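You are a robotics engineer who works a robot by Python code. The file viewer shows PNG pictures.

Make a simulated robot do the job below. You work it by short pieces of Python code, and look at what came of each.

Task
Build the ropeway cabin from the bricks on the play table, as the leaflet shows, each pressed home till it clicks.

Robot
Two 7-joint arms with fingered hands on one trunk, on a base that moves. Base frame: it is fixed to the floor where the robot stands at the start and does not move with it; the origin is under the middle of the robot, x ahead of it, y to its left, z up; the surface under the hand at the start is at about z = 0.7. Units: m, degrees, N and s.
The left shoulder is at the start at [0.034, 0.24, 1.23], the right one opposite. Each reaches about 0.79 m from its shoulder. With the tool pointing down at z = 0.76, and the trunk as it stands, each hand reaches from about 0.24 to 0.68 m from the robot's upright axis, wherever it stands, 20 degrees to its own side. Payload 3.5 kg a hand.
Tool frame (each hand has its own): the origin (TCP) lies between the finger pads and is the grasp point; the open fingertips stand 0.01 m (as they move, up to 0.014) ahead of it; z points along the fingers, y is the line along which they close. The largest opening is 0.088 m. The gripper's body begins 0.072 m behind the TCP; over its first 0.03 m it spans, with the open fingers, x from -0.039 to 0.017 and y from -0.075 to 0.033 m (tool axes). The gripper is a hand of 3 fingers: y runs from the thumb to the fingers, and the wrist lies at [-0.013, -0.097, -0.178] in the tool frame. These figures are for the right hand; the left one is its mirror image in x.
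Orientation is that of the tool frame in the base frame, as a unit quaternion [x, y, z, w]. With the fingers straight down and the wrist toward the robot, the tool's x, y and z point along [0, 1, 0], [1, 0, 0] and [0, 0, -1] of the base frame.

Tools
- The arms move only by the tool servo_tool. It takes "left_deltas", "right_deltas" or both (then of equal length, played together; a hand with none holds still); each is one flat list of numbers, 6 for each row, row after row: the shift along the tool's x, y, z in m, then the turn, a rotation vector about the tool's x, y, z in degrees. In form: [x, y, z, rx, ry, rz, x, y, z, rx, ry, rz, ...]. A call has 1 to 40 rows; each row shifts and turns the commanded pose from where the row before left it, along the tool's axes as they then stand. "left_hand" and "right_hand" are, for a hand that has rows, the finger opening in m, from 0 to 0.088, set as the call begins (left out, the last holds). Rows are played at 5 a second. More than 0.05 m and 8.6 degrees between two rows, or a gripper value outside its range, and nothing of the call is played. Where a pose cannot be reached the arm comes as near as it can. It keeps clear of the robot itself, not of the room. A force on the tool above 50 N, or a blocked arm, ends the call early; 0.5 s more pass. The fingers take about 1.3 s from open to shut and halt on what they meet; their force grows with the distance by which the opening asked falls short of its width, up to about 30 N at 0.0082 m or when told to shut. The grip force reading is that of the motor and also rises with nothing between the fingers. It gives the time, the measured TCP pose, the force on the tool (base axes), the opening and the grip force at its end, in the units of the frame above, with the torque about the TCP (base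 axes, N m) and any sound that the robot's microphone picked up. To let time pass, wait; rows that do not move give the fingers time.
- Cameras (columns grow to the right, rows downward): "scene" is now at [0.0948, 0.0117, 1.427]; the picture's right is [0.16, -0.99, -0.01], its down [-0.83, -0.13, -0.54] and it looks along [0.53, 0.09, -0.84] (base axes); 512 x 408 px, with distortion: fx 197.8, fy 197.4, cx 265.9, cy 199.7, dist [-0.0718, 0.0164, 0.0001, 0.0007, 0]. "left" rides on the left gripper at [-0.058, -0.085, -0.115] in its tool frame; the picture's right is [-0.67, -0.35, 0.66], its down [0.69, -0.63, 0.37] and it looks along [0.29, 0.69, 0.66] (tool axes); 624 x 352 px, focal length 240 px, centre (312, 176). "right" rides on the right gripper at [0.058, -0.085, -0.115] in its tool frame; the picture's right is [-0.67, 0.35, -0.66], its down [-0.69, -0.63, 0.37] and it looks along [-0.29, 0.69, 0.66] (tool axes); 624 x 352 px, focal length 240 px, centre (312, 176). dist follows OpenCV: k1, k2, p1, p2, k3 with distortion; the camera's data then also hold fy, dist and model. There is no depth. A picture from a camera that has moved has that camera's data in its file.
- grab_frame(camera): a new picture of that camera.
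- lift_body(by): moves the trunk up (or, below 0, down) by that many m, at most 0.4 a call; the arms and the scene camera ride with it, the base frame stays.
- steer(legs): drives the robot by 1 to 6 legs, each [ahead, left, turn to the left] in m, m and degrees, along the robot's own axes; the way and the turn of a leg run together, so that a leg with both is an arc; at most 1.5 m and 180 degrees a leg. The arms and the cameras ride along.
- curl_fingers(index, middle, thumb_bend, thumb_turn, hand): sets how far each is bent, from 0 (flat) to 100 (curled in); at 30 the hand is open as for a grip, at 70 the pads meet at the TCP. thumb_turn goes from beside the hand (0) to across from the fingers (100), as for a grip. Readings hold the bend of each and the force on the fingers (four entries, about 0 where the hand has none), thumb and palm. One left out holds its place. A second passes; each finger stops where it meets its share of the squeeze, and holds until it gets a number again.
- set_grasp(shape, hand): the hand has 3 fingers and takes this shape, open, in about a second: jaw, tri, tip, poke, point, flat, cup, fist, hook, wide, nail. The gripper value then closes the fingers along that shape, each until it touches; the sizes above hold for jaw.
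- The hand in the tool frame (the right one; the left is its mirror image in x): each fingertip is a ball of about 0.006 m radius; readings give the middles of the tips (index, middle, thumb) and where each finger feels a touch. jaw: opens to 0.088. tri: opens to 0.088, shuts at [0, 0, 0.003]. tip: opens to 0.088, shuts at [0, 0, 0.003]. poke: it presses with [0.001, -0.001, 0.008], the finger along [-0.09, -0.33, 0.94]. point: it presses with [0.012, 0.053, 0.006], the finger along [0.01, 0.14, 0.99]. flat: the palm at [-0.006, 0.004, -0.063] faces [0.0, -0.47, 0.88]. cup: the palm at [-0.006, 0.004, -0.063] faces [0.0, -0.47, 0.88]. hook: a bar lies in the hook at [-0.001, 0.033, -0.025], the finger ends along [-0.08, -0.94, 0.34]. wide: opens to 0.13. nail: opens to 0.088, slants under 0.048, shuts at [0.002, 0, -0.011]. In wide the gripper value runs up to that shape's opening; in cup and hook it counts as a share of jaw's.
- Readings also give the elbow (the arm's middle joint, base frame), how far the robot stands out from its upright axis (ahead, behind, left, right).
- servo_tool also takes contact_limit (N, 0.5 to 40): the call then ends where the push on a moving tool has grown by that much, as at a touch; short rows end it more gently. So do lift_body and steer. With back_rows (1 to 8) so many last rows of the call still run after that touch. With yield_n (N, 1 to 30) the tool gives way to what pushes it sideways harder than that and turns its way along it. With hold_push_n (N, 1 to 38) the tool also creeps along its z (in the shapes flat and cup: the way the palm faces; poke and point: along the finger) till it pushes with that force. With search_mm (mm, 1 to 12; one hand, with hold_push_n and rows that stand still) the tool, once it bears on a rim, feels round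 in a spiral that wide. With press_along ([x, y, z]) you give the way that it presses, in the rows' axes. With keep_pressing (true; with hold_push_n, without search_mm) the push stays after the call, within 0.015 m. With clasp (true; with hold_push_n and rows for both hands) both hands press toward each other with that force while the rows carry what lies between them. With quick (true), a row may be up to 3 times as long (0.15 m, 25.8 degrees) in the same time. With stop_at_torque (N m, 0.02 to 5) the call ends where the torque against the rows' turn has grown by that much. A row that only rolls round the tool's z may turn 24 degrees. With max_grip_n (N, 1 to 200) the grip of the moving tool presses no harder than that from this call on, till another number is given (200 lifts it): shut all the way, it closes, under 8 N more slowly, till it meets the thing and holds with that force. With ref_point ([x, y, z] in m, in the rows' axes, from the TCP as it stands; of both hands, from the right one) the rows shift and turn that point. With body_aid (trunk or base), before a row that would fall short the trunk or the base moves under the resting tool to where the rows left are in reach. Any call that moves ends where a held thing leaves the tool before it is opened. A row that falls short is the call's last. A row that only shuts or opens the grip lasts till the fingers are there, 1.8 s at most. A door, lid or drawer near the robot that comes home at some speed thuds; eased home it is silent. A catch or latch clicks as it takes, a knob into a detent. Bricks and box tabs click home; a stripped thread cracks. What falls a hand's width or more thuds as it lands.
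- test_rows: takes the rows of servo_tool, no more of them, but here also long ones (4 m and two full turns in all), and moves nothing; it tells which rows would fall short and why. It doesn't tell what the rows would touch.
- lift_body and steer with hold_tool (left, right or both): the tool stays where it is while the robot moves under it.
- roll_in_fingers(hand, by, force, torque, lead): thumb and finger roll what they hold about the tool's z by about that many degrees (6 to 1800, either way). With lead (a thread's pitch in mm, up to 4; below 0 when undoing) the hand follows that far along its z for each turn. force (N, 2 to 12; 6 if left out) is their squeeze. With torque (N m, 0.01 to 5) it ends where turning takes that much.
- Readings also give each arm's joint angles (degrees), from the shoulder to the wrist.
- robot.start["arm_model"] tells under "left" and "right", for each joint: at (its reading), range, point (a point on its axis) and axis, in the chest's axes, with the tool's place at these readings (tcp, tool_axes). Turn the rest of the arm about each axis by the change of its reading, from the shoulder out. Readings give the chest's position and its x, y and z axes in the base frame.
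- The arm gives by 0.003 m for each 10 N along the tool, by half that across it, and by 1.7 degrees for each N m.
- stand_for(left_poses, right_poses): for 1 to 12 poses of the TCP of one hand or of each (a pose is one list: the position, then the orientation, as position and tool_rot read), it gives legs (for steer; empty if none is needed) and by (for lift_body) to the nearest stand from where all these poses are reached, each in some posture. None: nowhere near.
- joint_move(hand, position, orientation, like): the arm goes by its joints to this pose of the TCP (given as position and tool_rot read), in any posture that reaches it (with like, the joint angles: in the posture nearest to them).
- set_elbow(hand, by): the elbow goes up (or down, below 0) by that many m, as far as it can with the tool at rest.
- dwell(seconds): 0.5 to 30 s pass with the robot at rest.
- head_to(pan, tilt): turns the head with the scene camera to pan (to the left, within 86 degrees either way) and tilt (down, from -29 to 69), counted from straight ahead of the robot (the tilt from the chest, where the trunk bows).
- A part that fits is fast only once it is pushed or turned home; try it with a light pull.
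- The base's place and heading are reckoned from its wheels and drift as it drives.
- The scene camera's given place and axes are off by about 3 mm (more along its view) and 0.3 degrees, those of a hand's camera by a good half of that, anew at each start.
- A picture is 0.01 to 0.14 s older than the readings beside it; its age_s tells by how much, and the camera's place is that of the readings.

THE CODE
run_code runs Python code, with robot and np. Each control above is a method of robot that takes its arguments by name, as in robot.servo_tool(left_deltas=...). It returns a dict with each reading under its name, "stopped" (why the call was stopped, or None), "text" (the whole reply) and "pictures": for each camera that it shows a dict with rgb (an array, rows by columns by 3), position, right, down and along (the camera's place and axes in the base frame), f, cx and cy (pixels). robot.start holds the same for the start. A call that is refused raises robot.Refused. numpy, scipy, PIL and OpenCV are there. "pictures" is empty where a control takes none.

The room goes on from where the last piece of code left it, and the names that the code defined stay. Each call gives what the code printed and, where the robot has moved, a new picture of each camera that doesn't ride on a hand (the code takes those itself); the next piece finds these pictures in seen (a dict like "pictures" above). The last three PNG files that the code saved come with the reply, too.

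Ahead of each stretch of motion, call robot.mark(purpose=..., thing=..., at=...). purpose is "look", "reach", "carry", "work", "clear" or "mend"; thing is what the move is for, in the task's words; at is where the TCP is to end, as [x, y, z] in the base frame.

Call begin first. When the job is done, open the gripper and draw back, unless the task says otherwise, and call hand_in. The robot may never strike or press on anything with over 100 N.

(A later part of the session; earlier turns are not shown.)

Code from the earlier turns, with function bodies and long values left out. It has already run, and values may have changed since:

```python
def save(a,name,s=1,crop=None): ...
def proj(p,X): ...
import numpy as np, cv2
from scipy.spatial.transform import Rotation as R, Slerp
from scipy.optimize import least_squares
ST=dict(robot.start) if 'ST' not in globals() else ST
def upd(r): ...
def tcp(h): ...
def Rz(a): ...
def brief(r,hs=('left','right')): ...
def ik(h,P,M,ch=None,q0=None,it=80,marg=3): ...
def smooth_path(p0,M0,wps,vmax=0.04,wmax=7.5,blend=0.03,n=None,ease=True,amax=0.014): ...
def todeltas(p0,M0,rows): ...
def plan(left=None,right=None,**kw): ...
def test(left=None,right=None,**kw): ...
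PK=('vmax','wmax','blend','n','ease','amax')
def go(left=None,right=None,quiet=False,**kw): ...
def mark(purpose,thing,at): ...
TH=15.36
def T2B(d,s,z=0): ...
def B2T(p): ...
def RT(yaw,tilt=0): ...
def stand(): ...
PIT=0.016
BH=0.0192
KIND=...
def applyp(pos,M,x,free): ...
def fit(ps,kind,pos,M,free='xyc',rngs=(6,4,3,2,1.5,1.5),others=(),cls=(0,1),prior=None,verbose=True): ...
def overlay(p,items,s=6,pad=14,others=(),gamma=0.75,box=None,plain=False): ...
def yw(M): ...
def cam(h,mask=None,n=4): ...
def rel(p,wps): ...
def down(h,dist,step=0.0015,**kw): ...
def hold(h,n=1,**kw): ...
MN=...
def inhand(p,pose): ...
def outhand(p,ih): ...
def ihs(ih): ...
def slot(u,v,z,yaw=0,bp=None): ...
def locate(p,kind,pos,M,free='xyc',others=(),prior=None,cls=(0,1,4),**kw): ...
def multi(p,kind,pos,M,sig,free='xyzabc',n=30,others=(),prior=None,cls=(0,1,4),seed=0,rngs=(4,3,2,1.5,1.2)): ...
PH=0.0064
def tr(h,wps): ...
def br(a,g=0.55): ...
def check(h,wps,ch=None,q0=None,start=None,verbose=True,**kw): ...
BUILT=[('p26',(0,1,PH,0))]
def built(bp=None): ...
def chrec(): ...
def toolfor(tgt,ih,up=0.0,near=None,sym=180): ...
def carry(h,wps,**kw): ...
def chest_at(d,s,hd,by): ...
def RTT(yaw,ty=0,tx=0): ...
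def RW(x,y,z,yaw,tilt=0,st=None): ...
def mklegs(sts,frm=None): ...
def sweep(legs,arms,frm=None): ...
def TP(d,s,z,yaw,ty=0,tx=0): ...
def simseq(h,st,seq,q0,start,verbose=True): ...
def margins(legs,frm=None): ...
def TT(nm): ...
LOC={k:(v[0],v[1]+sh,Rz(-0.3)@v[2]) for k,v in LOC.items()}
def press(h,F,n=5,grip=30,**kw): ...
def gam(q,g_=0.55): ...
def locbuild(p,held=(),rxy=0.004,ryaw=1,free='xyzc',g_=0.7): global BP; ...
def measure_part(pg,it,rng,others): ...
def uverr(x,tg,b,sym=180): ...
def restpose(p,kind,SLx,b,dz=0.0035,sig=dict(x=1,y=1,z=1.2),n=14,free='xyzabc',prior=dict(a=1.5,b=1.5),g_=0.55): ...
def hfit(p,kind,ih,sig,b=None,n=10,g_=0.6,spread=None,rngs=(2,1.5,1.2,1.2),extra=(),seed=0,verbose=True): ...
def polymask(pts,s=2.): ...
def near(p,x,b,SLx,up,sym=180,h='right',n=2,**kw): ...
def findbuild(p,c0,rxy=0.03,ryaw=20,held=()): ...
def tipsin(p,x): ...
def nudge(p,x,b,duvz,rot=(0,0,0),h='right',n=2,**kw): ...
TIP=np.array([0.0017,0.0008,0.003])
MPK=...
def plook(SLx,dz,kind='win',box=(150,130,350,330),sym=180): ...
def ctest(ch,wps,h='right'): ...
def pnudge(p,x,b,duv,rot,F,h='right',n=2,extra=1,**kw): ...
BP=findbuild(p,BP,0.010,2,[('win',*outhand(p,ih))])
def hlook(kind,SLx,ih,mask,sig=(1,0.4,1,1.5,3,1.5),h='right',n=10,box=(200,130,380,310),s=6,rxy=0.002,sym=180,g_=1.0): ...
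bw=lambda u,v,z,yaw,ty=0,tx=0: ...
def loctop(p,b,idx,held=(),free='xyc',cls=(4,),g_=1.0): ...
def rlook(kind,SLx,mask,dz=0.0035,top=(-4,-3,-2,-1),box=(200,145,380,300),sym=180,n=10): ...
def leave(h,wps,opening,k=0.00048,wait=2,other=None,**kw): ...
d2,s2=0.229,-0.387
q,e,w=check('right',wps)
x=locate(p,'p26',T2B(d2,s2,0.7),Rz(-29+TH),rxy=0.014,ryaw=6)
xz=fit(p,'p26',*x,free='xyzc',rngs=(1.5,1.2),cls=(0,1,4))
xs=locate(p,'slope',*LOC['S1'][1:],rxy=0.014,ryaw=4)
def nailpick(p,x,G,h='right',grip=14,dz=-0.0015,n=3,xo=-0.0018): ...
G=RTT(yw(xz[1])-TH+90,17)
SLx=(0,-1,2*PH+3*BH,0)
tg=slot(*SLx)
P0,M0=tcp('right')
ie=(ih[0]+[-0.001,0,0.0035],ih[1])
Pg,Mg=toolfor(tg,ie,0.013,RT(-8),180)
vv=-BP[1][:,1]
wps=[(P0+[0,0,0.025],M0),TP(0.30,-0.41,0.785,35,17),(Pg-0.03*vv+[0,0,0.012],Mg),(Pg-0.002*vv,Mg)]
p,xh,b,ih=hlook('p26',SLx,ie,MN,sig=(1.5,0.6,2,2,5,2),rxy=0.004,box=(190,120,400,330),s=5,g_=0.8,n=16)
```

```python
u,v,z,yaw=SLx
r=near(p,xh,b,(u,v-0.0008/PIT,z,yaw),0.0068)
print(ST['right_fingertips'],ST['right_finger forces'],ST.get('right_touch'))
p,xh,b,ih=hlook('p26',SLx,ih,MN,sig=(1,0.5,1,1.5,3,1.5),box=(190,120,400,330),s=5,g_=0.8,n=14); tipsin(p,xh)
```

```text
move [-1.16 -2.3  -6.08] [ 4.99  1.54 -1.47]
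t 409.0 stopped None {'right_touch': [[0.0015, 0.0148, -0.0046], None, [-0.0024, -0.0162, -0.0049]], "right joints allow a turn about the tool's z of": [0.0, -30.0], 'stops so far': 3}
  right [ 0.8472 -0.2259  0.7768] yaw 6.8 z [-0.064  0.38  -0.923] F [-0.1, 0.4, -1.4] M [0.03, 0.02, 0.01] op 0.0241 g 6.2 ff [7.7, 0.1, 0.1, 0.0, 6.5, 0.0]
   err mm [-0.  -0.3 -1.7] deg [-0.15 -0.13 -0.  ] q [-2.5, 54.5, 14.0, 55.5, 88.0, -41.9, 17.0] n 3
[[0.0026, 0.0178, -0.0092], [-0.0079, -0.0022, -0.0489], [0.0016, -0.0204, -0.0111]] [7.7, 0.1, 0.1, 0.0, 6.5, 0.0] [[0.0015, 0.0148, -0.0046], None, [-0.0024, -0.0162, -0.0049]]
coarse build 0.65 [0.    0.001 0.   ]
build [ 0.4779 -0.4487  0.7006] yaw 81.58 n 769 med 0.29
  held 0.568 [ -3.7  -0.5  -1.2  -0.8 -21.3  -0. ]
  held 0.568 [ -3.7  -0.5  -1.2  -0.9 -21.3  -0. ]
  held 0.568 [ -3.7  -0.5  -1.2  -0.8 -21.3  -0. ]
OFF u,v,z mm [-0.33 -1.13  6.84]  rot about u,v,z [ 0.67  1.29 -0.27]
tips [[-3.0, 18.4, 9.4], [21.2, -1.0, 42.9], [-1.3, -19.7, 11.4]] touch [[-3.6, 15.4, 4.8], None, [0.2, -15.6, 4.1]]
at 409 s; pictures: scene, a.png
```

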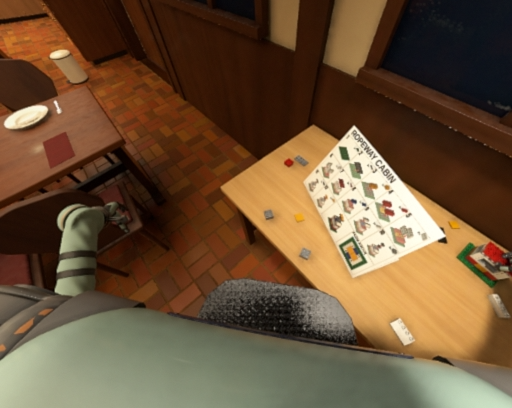

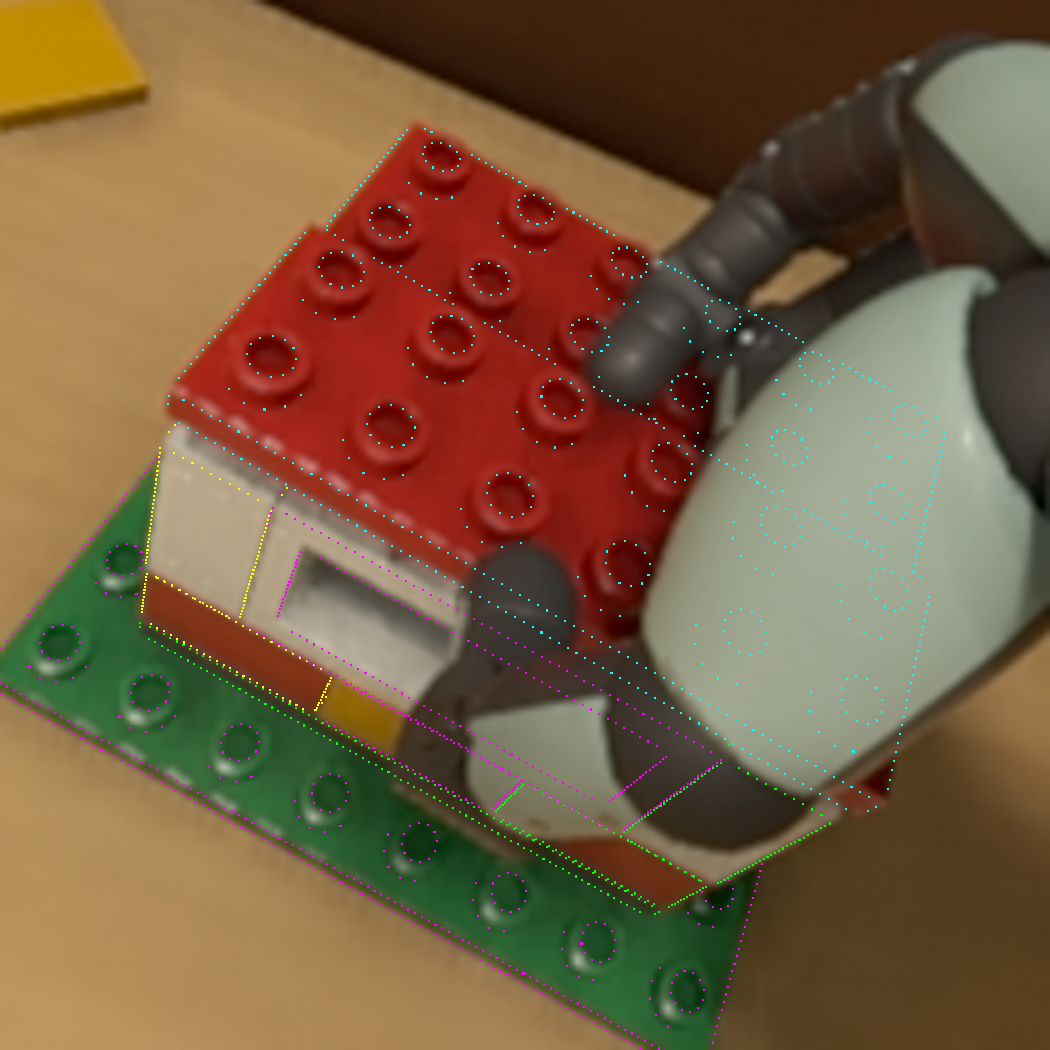

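```python
r=nudge(p,xh,b,(0.1,0.6,-1.6),(-0.4,-0.9,0.25),n=1)
p,xh,b,ih=hlook('p26',SLx,ih,MN,sig=(1,0.5,1,1.5,3,1.5),box=(190,120,400,330),s=5,g_=0.8,n=14); tipsin(p,xh)
```

```text
t 409.6 stopped None {'right_touch': [[0.0012, 0.0145, -0.0047], None, [-0.0021, -0.0157, -0.0054]], "right joints allow a turn about the tool's z of": [0.0, -30.0], 'stops so far': 3}
  right [ 0.8475 -0.2258  0.7772] yaw 7.3 z [-0.06   0.365 -0.929] F [0.5, -0.1, 0.9] M [0.03, 0.0, 0.01] op 0.0241 g 7.0 ff [7.9, 0.0, 0.0, 0.1, 6.4, 0.0]
coarse build 0.63 [0.    0.001 0.   ]
build [ 0.4781 -0.4483  0.701 ] yaw 81.56 n 783 med 0.28
  held 0.570 [ -3.7  -0.2  -0.8  -0.7 -20.5  -0.4]
  held 0.569 [ -3.7  -0.2  -0.8  -0.7 -20.5  -0.3]
  held 0.569 [ -3.7  -0.2  -0.8  -0.7 -20.5  -0.3]
OFF u,v,z mm [-0.11 -0.5   5.61]  rot about u,v,z [0.55 1.25 0.61]
tips [[-2.9, 18.1, 9.9], [20.8, -1.5, 43.6], [-1.5, -20.0, 11.8]] touch [[-3.2, 14.8, 5.2], None, [0.0, -15.4, 5.1]]
at 410 s; pictures: scene, a.png
```

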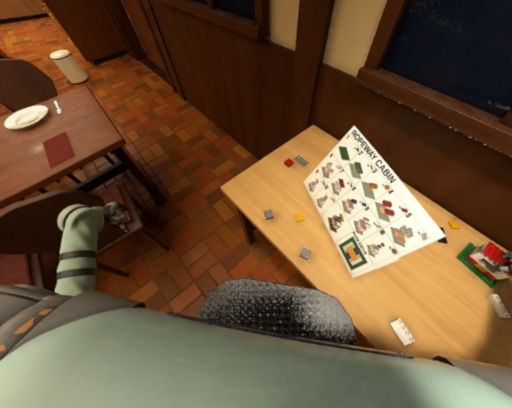

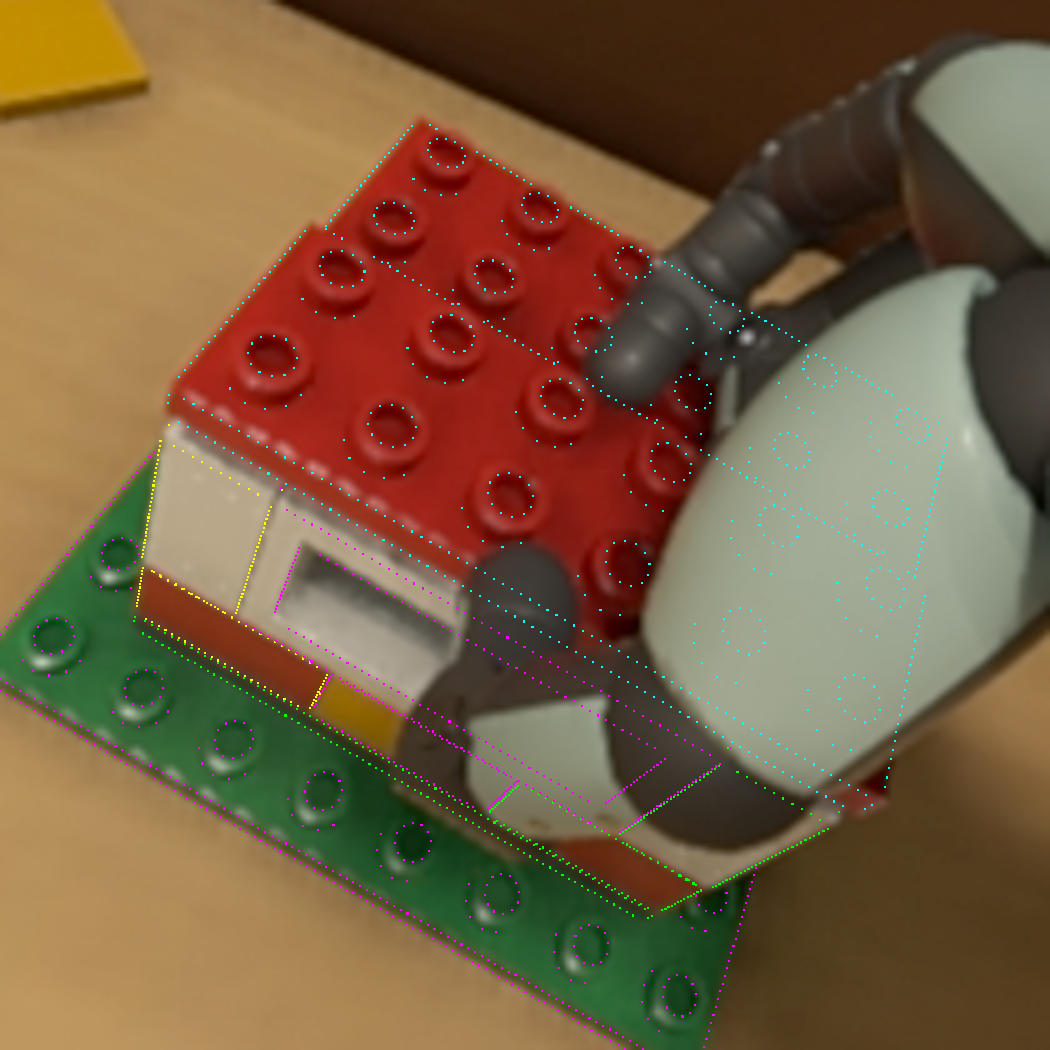

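```python
Z=lambda pts,s,o:[((X/s+o[0])*2,(Y/s+o[1])*2) for X,Y in pts]
MN2=polymask(Z([(580,365),(610,320),(690,210),(760,140),(905,55),(980,25),(2200,25),(2200,1160),(1400,1160),(1050,655),(900,772),(815,808),(770,850),(720,858),(660,842),(560,850),(520,862),(440,830),(390,785),(400,720),(455,650),(455,590),(490,545),(535,535),(575,565),(585,632),(636,622),(660,520),(705,445),(712,370),(690,365),(650,410),(605,405)],5,(190,120)))
p['mask']=MN2; p.pop('_f',None)
xh=hfit(p,'p26',ih,(1,0.7,1,1.5,3,1.5),b,n=16,g_=0.8); print(uverr(xh,slot(*SLx,bp=b),b)); ih=inhand(p,xh)
o=overlay(p,[('p26',*xh),('base',*b)]+built(b),6,box=(215,135,380,300)); save(o,'a.png')
```

```text
held 0.559 [ -3.8   0.1  -0.2  -0.9 -20.2  -0.5]
  held 0.559 [ -3.8   0.1  -0.2  -0.9 -20.2  -0.5]
  held 0.559 [ -3.8   0.1  -0.2  -0.9 -20.2  -0.5]
OFF u,v,z mm [ 0.01 -0.19  5.04]  rot about u,v,z [0.33 1.64 0.68]
at 410 s; pictures: a.png
```

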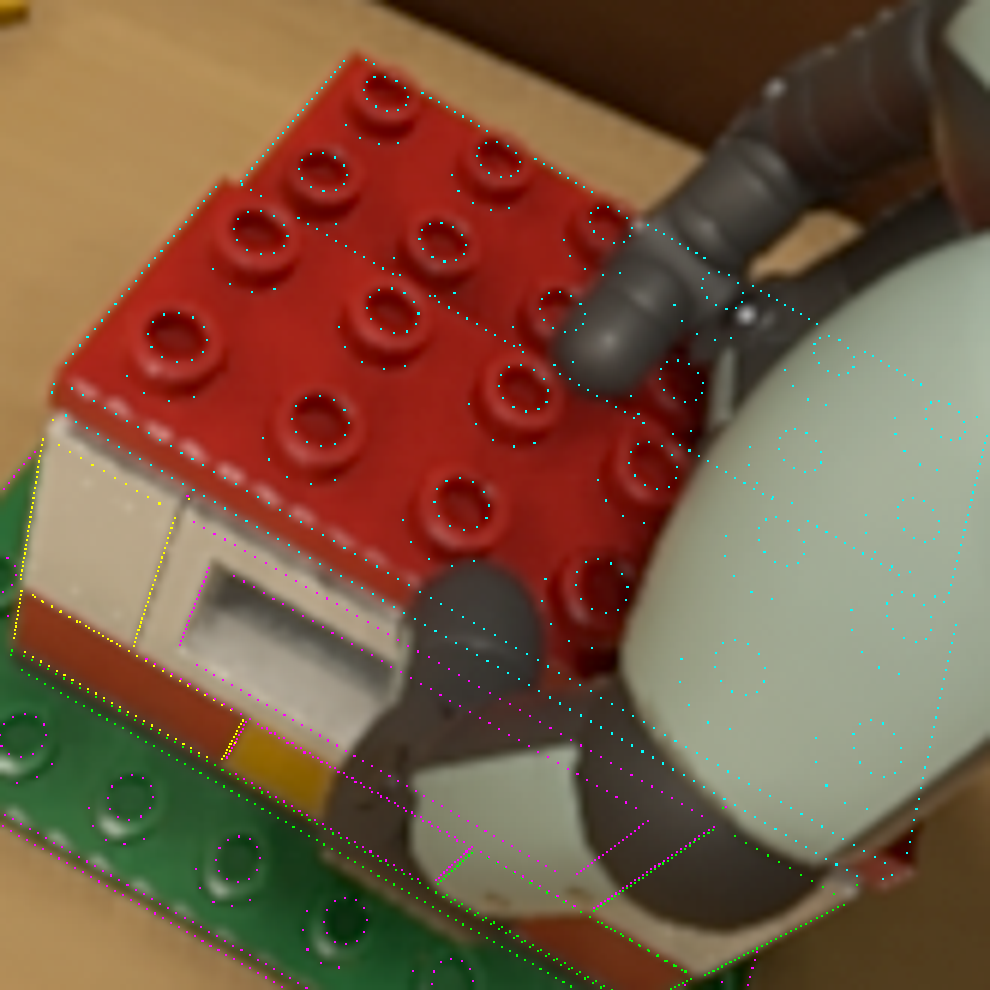

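```python
save(br(p['rgb'],0.6),'b.png',20,(345,262,380,292))
def cfit(p,kind,x0,pts,b,g_=0.8,w=1/0.25,extra=(),yprior=None):
    pg=gam(p,g_); ot=[('base',*b)]+built(b)+list(extra); x_=x0
    for rng in (2,1.5,1.2,1.2):
        o=measure_part(pg,(kind,*x_),rng,ot); Wl=(o[0]-x_[0])@x_[1]
        def f(v):
            y_=applyp(x_[0],x_[1],v,'xyzabc'); e=((proj(pg,Wl@y_[1].T+y_[0])-o[1])*o[2]).sum(1)
            r_=[np.sign(e)*np.sqrt(np.log1p((e/0.4)**2))*0.55]
            for V_,uv in pts: r_.append((proj(pg,np.array([y_[1]@V_+y_[0]]))[0]-uv)*w)
            if yprior is not None: r_.append([(inhand(p,y_)[0][1]*1000-yprior)/0.3])
            return np.concatenate(r_)
        x_=applyp(x_[0],x_[1],least_squares(f,np.zeros(6)).x,'xyzabc')
    return x_
V=KIND['p26']['V']; uvV=proj(p,V@xh[1].T+xh[0]); print(uvV.round(1),V.round(4))
```

```text
[[222.2 202.4]
 [250.5 168.9]
 [252.3 163.2]
 [223.4 197. ]
 [359.9 282.6]
 [369.6 239.6]
 [374.8 236. ]
 [365.6 279.9]] [[-0.0479 -0.0159  0.    ]
 [-0.0479  0.0159  0.    ]
 [-0.0479  0.0159  0.0064]
 [-0.0479 -0.0159  0.0064]
 [ 0.0479 -0.0159  0.    ]
 [ 0.0479  0.0159  0.    ]
 [ 0.0479  0.0159  0.0064]
 [ 0.0479 -0.0159  0.0064]]
at 410 s; pictures: b.png
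```

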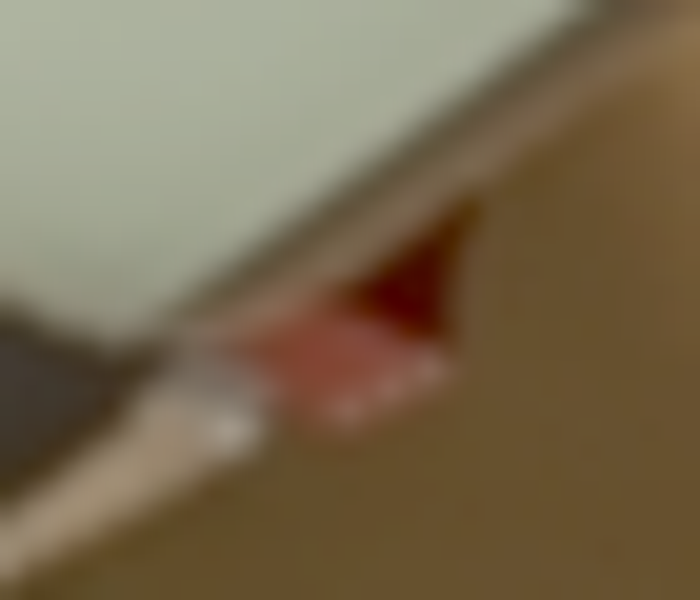

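```python
for yp in (None,-0.9):
    xc=cfit(p,'p26',xh,[(V[7],np.array([367.1,279.8])),(V[4],np.array([361.0,283.6]))],b,yprior=yp); print(ihs(inhand(p,xc)),uverr(xc,slot(*SLx,bp=b),b))
save(overlay(p,[('p26',*xc),('base',*b)]+built(b),6,box=(215,135,380,300)),'a.png')
```

```text
inhand [-3.7 -0.5 -1.1] rot [ -0.1 -20.8  -0.2] OFF u,v,z mm [-0.17 -0.76  5.89]  rot about u,v,z [1.14 1.04 0.55]
inhand [-3.6 -0.6 -1.1] rot [  0.2 -20.6  -0.2] OFF u,v,z mm [-0.16 -0.86  5.96]  rot about u,v,z [1.37 1.19 0.63]
at 410 s; pictures: a.png
```

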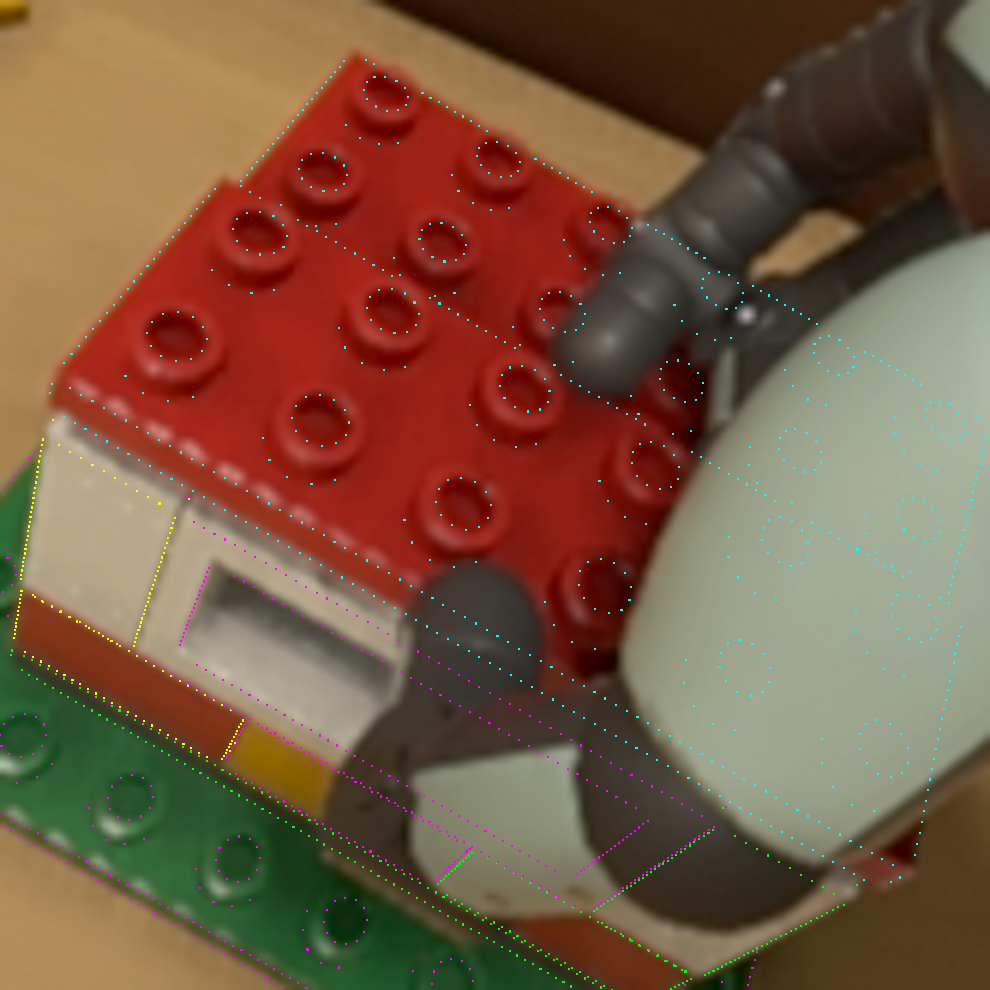

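```python
ih=inhand(p,xc)
r=nudge(p,xc,b,(0.1,0.95,-1.2),(-0.8,-0.8,-0.5),n=1)
r=press('right',3,3,grip=None)
print(ST['right_fingertips'],ST['right_finger forces'],ST.get('right_touch'))
p,xh,b,ih2=hlook('p26',SLx,ih,MN2,sig=(0.7,0.4,0.7,1.5,2,1),box=(215,135,380,300),s=6,g_=0.8,n=12); tipsin(p,xh)
save(br(p['rgb'],0.6),'b.png',20,(345,262,380,292))
```

```text
t 410.2 stopped None {'right_touch': [[0.0012, 0.0142, -0.0048], None, [-0.0026, -0.0161, -0.0049]], "right joints allow a turn about the tool's z of": [0.0, 0.0], 'stops so far': 3}
  right [ 0.8488 -0.2255  0.7749] yaw 6.8 z [-0.043  0.357 -0.933] F [-0.2, -0.3, -0.2] M [0.0, -0.02, 0.01] op 0.0241 g 6.5 ff [8.7, 0.1, 0.0, 0.0, 6.8, 0.1]
t 411.3 stopped None {'left_mean force': [-0.02, -0.1, -0.08], 'right_mean force': [-0.26, -0.34, 1.91], 'right_touch': [[0.001, 0.0164, -0.0057], None, [-0.0025, -0.0158, -0.0046]], "right joints allow a turn about the tool's z of": [0.0, 0.0], 'stops so far': 3}
  right [ 0.8491 -0.2251  0.7746] yaw 6.9 z [-0.038  0.36  -0.932] F [-1.2, 0.0, 2.6] M [-0.01, -0.06, -0.03] op 0.0243 g 13.4 ff [15.4, 0.0, 0.0, 0.0, 10.4, 0.1]
HEARD None
[[0.0026, 0.0178, -0.0092], [-0.0079, -0.0022, -0.0489], [0.0016, -0.0204, -0.0111]] [15.4, 0.0, 0.0, 0.0, 10.4, 0.1] [[0.001, 0.0164, -0.0057], None, [-0.0025, -0.0158, -0.0046]]
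coarse build 0.64 [0.002 0.001 0.   ]
build [ 0.4797 -0.4475  0.7011] yaw 81.67 n 825 med 0.29
  held 0.564 [ -3.7  -0.4  -0.9  -1.4 -21.   -0.4]
  held 0.564 [ -3.7  -0.4  -0.9  -1.4 -21.   -0.4]
  held 0.564 [ -3.7  -0.4  -0.9  -1.4 -21.   -0.4]
OFF u,v,z mm [-0.14  0.6   3.6 ]  rot about u,v,z [-1.29  0.1  -0.06]
tips [[-2.9, 18.5, 9.6], [21.1, -0.7, 43.4], [-1.4, -19.7, 12.0]] touch [[-2.7, 17.0, 5.8], None, [0.1, -15.3, 4.3]]
at 411 s; pictures: scene, a.png, b.png
```

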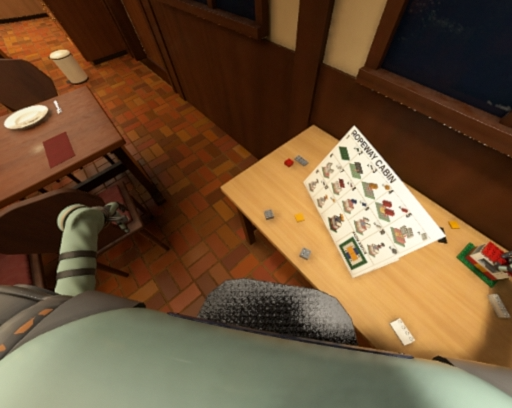

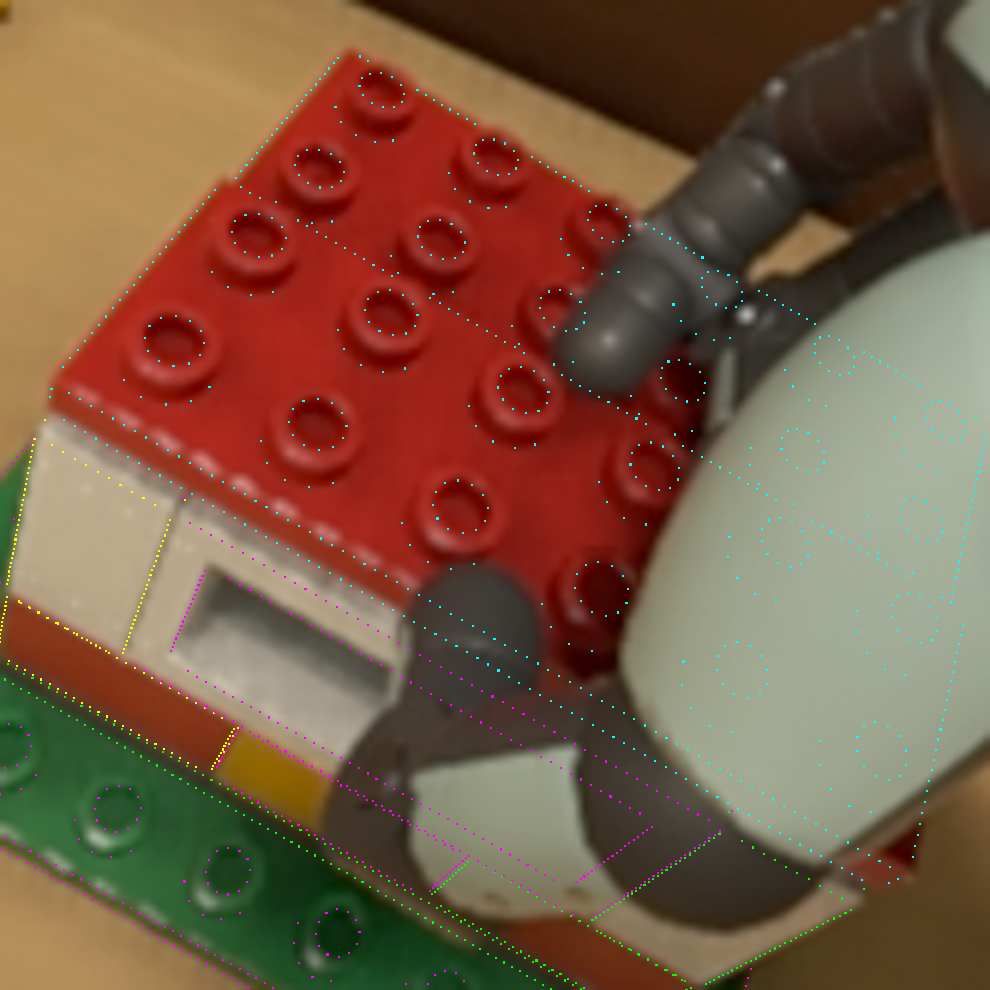

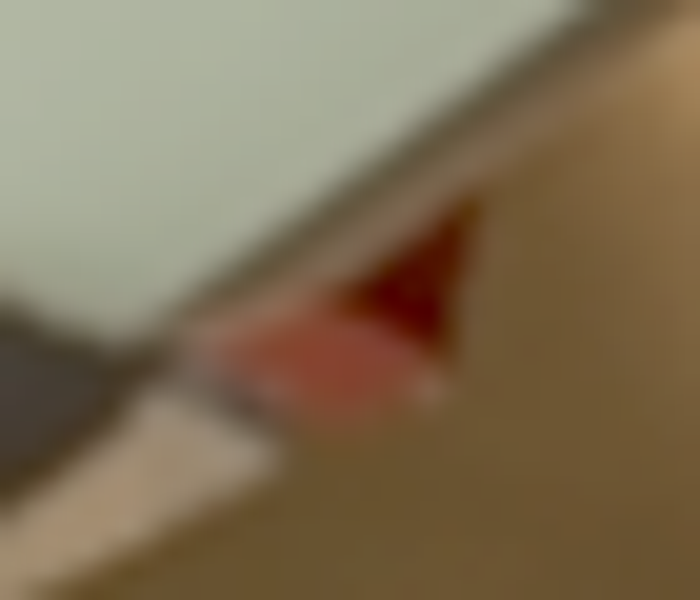

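```python
def pokepose(pt,yaw,up=0.0,tx=-8,ty=0):
    M=RTT(yaw,ty,tx); return np.array(pt)+[0,0,0.006+up]-M@TIP,M
yb=yw(BP[1])-TH-90
top=slot(0,-1,2*PH+3*BH+0.004+PH)[0]
Ph,Mh=pokepose(top,yb,0.020,-8,5)
P0,M0=tcp('right')
mark('work','red plate',Ph-[0,0,0.024])
r=leave('right',[(P0+[0,0,0.012],M0),(Ph,Mh)],0.036,wait=2,vmax=0.015,amax=0.007,blend=0.004)
r=upd(robot.set_grasp(shape='poke',hand='right')); print(ST['right_fingertips'])
MPK0=polymask([(555,385),(580,360),(620,318),(660,335),(740,252),(780,246),(1248,246),(1248,704),(900,704),(800,470),(640,500),(600,495),(565,455)])
p,x_,b=rlook('p26',SLx,MPK0,dz=0.004,box=(170,130,380,340))
xx=fit(p,'p26',*slot(0,-1,SLx[2]+0.004,bp=b),free='xyc',rngs=(2,1.5,1.2),cls=(0,1,4),verbose=False); print(uverr(xx,slot(*SLx,bp=b),b))
xx=fit(p,'p26',*slot(0,1,SLx[2],bp=b),free='xyc',rngs=(2,1.5,1.2),cls=(0,1,4),others=[('p26',*xx)],verbose=False); print('first',uverr(xx,slot(0,1,SLx[2],bp=b),b))
```

```text
t 413.1 stopped None {"right joints allow a turn about the tool's z of": [110.0, -10.0], 'stops so far': 3}
  right [ 0.8496 -0.2308  0.8113] yaw 6.3 z [ 0.127  0.101 -0.987] F [-0.4, 0.3, 0.0] M [0.01, 0.0, 0.0] op 0.0366 g 0.0 ff [0.0, 0.0, 0.2, 0.0, 0.0, 0.0]
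   err mm [ 0.9 -0.4  1.8] n 7 [-9.3, 56.1, 12.8, 75.5, 47.2, -44.7, 51.9]
[[0.0016, 0.004, 0.004], [-0.0082, -0.0033, -0.0347], [0.0114, 0.001, -0.0316]]
coarse build 0.66 [ 0.    -0.001  0.   ]
build [ 0.4781 -0.4487  0.7013] yaw 81.59 n 1174 med 0.35
p26 scores [0.632, 0.632, 0.632, 0.632, 0.632, 0.614]
p26 pos [ 0.8499 -0.2301  0.7746] yaw 97.28 up [-0.03  -0.003] moved [ 0.1  0.  -0. ] n 362 med 0.19 in 0.98
inhand [-2.8 -3.2 36.9] rot [ 6.2 -4.9 -0.7]
OFF u,v,z mm [-0.98  1.15  2.85]  rot about u,v,z [-1.9   0.4   0.32]
OFF u,v,z mm [-0.32  0.13  4.  ]  rot about u,v,z [ 0.    0.   -0.06]
first OFF u,v,z mm [-0.63  0.24 -0.  ]  rot about u,v,z [ 0.    0.   -0.48]
at 415 s; pictures: scene, a.png
```

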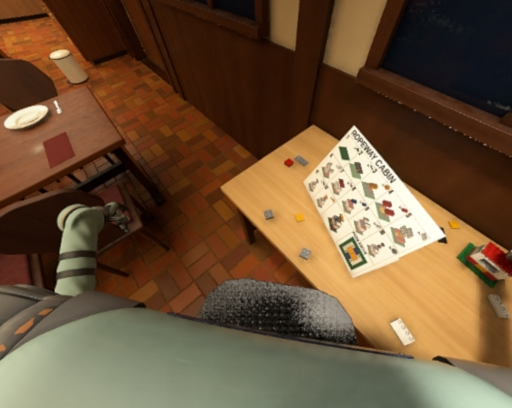

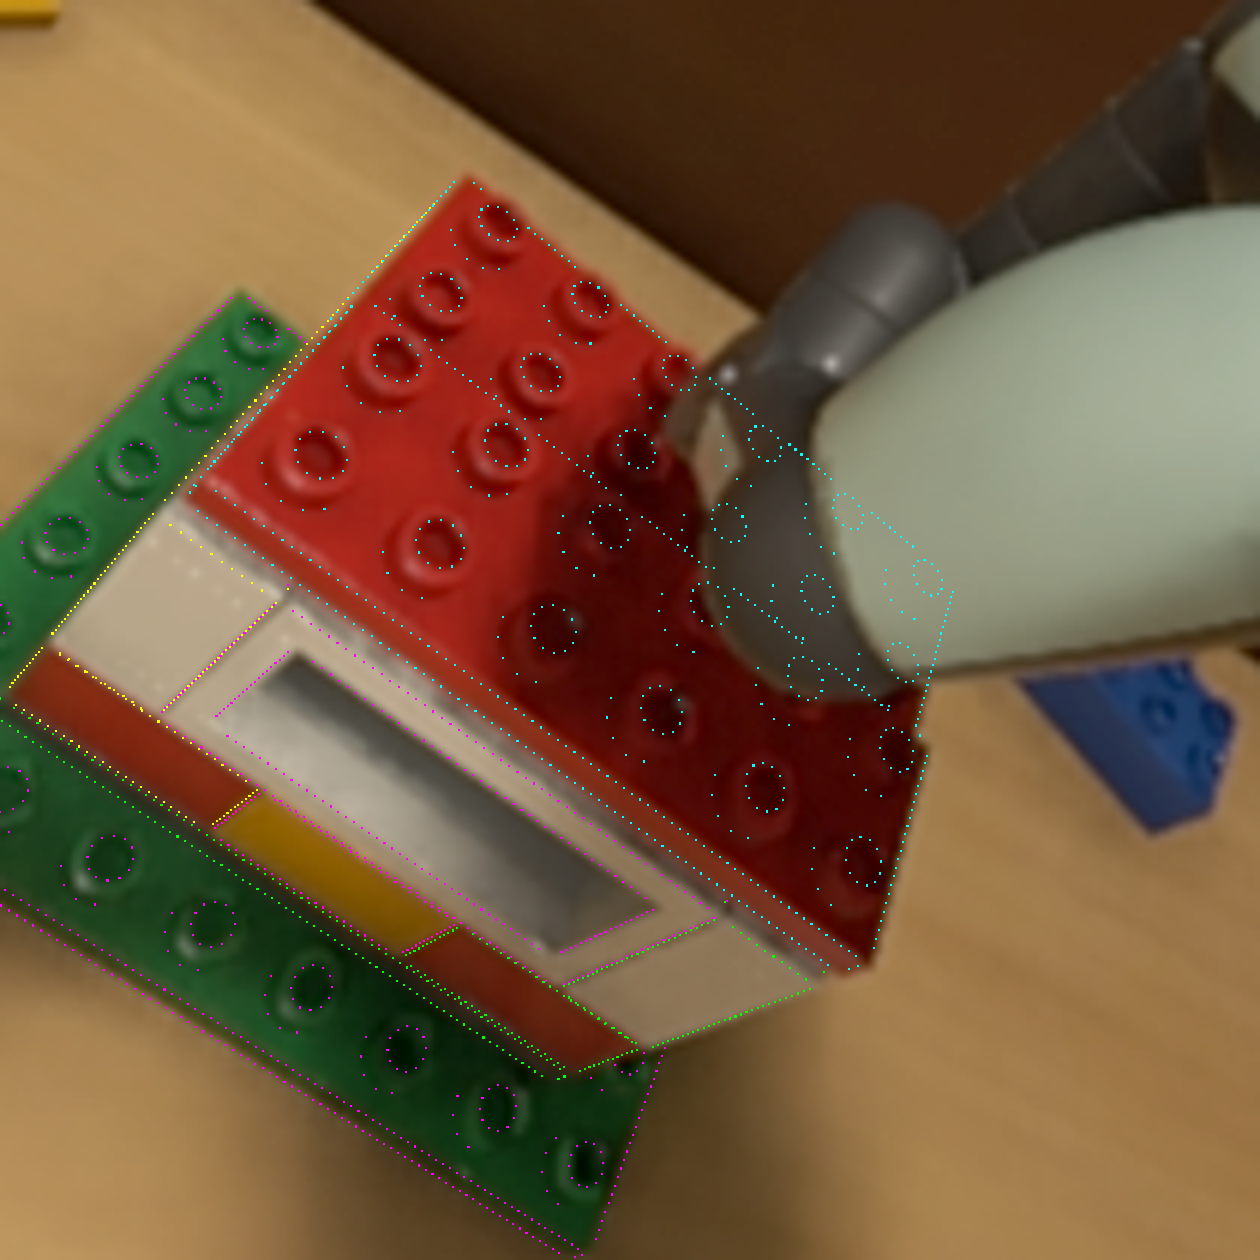

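```python
import inspect
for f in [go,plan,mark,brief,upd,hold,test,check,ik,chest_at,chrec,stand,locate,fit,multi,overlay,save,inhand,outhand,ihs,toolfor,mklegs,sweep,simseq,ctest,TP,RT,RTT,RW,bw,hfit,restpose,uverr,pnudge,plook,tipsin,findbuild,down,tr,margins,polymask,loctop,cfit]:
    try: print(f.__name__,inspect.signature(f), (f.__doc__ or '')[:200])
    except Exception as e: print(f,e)
print(TIP,SLx,BUILT,PK)
print(ST['text'][:1500])
p=cam('right',MPK,6); b=locbuild(p,[('p26',*slot(0,-1,2*PH+3*BH+0.004,0))],0.002,1,free='xyzabc')
save(overlay(p,[('p26',*slot(0,-1,2*PH+3*BH+0.004,0,bp=b)),('base',*b)]+built(b),3),'a.png')
```

```text
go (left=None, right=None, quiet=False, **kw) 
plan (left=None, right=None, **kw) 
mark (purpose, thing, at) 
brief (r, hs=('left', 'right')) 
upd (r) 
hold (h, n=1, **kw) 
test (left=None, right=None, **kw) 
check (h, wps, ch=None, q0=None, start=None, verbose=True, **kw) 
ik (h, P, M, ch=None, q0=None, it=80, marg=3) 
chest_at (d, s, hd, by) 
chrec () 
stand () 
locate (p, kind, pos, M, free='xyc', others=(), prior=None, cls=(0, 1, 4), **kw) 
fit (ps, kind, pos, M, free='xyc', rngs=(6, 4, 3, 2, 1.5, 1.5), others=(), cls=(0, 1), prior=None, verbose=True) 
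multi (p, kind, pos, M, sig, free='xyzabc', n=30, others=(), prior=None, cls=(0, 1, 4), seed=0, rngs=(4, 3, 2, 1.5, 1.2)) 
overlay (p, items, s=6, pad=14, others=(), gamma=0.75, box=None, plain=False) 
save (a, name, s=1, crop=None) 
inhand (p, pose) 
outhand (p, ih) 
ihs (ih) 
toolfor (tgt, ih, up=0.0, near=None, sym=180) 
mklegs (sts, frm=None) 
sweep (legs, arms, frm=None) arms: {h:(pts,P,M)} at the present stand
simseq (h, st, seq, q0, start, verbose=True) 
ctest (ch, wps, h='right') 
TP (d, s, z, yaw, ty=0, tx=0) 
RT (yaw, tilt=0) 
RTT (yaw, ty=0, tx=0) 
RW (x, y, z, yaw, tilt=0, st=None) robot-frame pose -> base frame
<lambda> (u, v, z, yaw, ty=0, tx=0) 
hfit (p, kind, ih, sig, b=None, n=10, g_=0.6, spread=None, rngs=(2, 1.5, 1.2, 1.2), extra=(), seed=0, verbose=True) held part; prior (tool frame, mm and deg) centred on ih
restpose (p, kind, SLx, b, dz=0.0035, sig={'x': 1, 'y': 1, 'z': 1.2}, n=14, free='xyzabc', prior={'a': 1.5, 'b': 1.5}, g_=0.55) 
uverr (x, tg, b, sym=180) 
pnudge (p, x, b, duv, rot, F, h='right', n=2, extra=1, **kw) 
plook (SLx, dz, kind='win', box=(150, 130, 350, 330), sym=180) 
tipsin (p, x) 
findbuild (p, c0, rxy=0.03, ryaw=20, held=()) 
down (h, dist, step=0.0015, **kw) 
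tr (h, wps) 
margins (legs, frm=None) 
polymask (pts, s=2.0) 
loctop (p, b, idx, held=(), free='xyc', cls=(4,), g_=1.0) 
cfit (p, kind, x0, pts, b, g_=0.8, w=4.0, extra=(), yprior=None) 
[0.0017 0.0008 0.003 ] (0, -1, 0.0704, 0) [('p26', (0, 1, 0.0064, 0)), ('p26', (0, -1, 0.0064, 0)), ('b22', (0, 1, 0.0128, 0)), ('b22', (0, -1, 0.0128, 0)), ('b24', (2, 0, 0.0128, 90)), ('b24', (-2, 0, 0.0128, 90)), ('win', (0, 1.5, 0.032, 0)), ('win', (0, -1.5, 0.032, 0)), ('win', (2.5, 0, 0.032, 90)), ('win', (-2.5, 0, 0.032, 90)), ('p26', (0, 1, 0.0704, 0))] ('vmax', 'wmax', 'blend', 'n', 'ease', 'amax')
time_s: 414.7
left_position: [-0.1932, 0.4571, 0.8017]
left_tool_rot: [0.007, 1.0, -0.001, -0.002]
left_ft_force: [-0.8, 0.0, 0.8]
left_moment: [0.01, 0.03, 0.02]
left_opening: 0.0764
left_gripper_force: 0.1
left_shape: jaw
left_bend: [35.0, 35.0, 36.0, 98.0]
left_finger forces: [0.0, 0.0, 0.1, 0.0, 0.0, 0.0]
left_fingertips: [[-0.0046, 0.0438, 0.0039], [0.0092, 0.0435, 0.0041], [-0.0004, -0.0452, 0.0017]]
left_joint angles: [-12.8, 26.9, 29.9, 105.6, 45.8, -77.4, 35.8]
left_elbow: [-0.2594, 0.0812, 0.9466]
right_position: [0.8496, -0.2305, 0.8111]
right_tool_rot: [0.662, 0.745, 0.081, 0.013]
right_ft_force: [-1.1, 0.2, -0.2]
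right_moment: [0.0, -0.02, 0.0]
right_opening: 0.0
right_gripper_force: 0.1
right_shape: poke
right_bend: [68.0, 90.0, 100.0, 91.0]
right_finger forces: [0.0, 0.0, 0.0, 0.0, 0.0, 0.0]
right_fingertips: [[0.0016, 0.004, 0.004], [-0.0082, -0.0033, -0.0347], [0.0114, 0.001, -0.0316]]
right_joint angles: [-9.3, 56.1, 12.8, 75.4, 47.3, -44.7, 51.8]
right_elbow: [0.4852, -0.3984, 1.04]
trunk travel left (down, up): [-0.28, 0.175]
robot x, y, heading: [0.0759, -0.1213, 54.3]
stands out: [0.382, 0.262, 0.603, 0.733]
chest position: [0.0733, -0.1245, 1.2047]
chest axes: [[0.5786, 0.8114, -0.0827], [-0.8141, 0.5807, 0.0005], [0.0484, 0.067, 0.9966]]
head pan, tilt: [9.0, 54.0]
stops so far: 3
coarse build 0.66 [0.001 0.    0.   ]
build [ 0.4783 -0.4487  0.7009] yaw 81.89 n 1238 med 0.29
at 415 s; pictures: a.png
```

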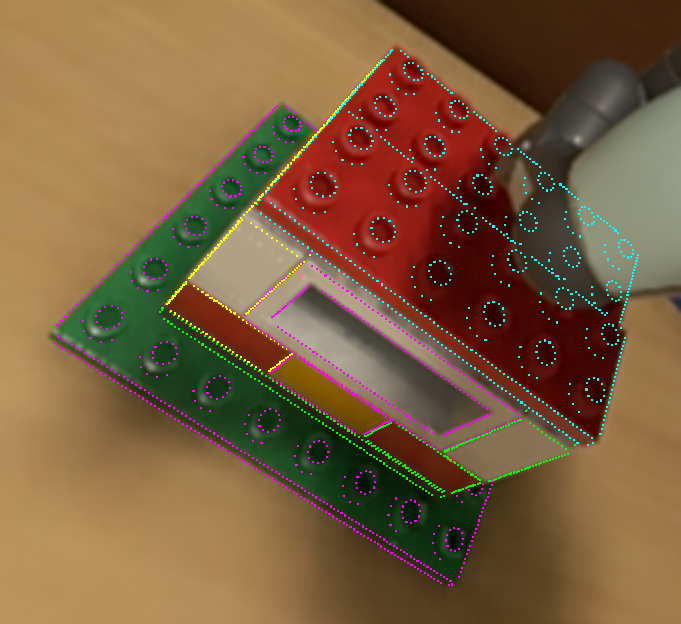

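```python
top=slot(0,-1,2*PH+3*BH+0.004+PH,bp=b)[0]
yaw=yw(BP[1])-TH-90
w1=pokepose(top,yaw,0.009,tx=-8,ty=5); w2=pokepose(top,yaw,0.002,tx=-8,ty=5)
print(p['tcp'],w1[0],w2[0], R.from_matrix(w2[1]@p['M'].T).as_rotvec(degrees=True))
print(test(right=rel(p,[w1,w2])))
mark('work','near red 2x6 roof plate',[float(t) for t in w2[0]])
go(right=rel(p,[w1,w2]),vmax=0.014,amax=0.007,blend=0.004)
press('right',6,3,grip=None)
p=cam('right',MPK,6); b=locbuild(p,[('p26',*slot(0,-1,2*PH+3*BH+0.003,0))],0.002,1,free='xyzabc')
x_=restpose(p,'p26',SLx,b,dz=0.003,n=10,g_=1.0)
save(overlay(p,[('p26',*x_),('base',*b)]+built(b),3),'a.png')
print(ST['right_fingertips'], ST.get('right_touch'))
P,M=tcp('right'); tip=p['tcp']+p['M']@np.array(ST['right_fingertips'][0]); print('tip uvz',((tip-b[0])@b[1]*[1,-1,1]*1000).round(1))
```

```text
[ 0.84803372 -0.23062671  0.81176261] [ 0.84805651 -0.23229527  0.79945873] [ 0.84805651 -0.23229527  0.79245873] [ 0.1491725  -0.09166443  0.57355416]
2 rows: every row is in reach
right fingertips at the last pose, as now bent (base frame): [[0.853, -0.23, 0.787], [0.842, -0.244, 0.824], [0.844, -0.225, 0.823]]
{'stopped': None, 'text': 'every row is in reach\nright fingertips at the last pose, as now bent (base frame): [[0.853, -0.23, 0.787], [0.842, -0.244, 0.824], [0.844, -0.225, 0.823]]', 'every row is in reach': '', 'right fingertips at the last pose, as now bent (base frame)': [[0.853, -0.23, 0.787], [0.842, -0.244, 0.824], [0.844, -0.225, 0.823]], 'pictures': {}}
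t 415.7 stopped None {"right joints allow a turn about the tool's z of": [110.0, -10.0], 'stops so far': 3}
  right [ 0.8485 -0.2325  0.7884] yaw 6.8 z [ 0.126  0.104 -0.987] F [0.3, -0.1, 0.3] M [-0.01, -0.01, 0.01] op 0.0 g 0.0 ff [0.0, 0.0, 0.1, 0.0, 0.0, 0.0]
   err mm [-1.1 -0.4 -3.4] deg [-0.17  0.07 -0.17] q [-7.7, 54.7, 10.9, 71.5, 46.5, -40.7, 48.8] n 3
t 416.8 stopped None {'left_mean force': [0.1, 0.22, -0.06], 'right_mean force': [0.24, -1.05, 3.25], 'right_touch': [[0.0037, 0.0017, 0.0087], None, None], "right joints allow a turn about the tool's z of": [110.0, -10.0], 'stops so far': 3}
  right [ 0.8476 -0.2323  0.7881] yaw 6.8 z [ 0.128  0.103 -0.986] F [0.1, -1.5, 4.5] M [0.01, -0.02, 0.0] op 0.0 g 0.2 ff [5.4, 0.1, 0.0, 0.1, 0.0, 0.0]
HEARD None
coarse build 0.68 [0.001 0.    0.   ]
build [ 0.4789 -0.4495  0.7004] yaw 81.59 n 1129 med 0.33
p26 scores [0.649, 0.649, 0.649, 0.646, 0.621, 0.608]
p26 pos [ 0.8513 -0.2305  0.7728] yaw 97.12 up [0.    0.009] moved [-0. -0.  0.] n 209 med 0.08 in 0.99
inhand [ 0.6  0.6 16.4] rot [ 8.1 -5.5  0.1]
OFF u,v,z mm [-0.96  2.02  1.97]  rot about u,v,z [0.19 0.03 0.16]
[[0.0018, -0.0006, 0.0022], [-0.0079, -0.0036, -0.0393], [0.005, -0.0029, -0.0342]] [[0.0037, 0.0017, 0.0087], None, None]
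tip uvz [ -1.1 -17.1  86.3]
at 417 s; pictures: scene, a.png
```

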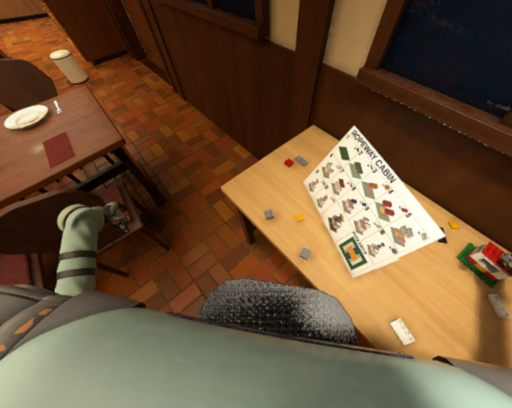

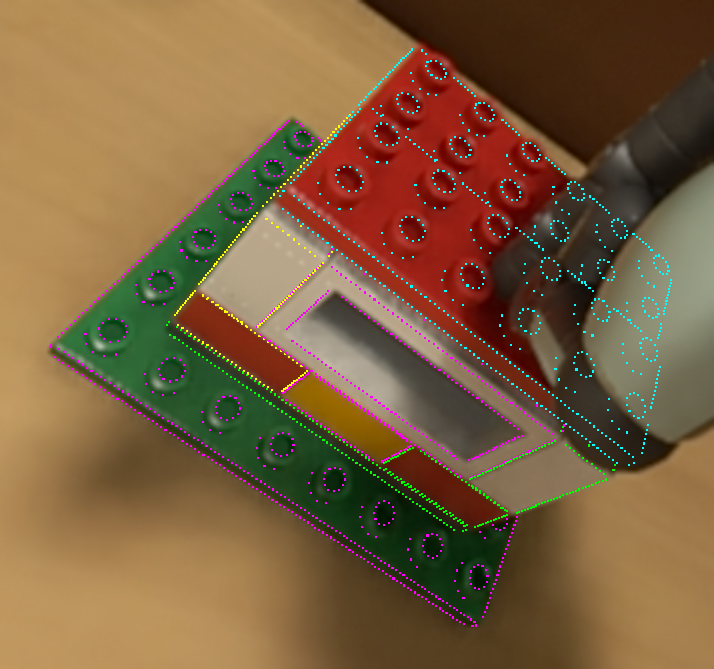

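```python
r=press('right',34,8,grip=None)
print(ST['right_fingertips'], ST.get('right_touch'))
p=cam('right',MPK,6); b=locbuild(p,[('p26',*slot(0,-1,2*PH+3*BH+0.001,0))],0.002,1,free='xyzabc')
x_=restpose(p,'p26',SLx,b,dz=0.001,n=10,g_=1.0)
save(overlay(p,[('p26',*x_),('base',*b)]+built(b),3),'a.png')
tip=p['tcp']+p['M']@np.array(ST['right_fingertips'][0]); print('tip uvz',((tip-b[0])@b[1]*[1,-1,1]*1000).round(1))
```

```text
t 418.7 stopped None {'left_mean force': [0.24, 0.07, 0.0], 'right_mean force': [1.03, -2.83, 26.05], 'right_touch': [[0.0039, 0.0018, 0.0082], None, None], "right joints allow a turn about the tool's z of": [100.0, -10.0], 'heard': 'click', 'stops so far': 3}
  right [ 0.8491 -0.2325  0.7834] yaw 6.8 z [ 0.147  0.11  -0.983] F [3.1, -3.1, 32.9] M [0.13, -0.1, -0.03] op 0.0 g 0.1 ff [33.8, 0.0, 0.0, 0.1, 0.0, 0.1]
HEARD click
[[0.0026, -0.0011, 0.0017], [-0.0079, -0.0036, -0.0393], [0.005, -0.0029, -0.0342]] [[0.0039, 0.0018, 0.0082], None, None]
coarse build 0.69 [0.    0.001 0.   ]
build [ 0.4793 -0.4489  0.699 ] yaw 81.45 n 1149 med 0.32
p26 scores [0.673, 0.673, 0.671, 0.669, 0.644, 0.638]
p26 pos [ 0.8513 -0.2297  0.7681] yaw 96.40 up [-0.031  0.009] moved [ 1.5  0.1 -1.3] n 205 med 0.27 in 0.92
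inhand [ 0.2  0.4 15.6] rot [ 7.3 -6.1  0.6]
OFF u,v,z mm [-0.84  2.05 -1.24]  rot about u,v,z [-1.33 -0.23 -0.4 ]
tip uvz [  0.1 -17.5  82.8]
at 419 s; pictures: scene, a.png
```

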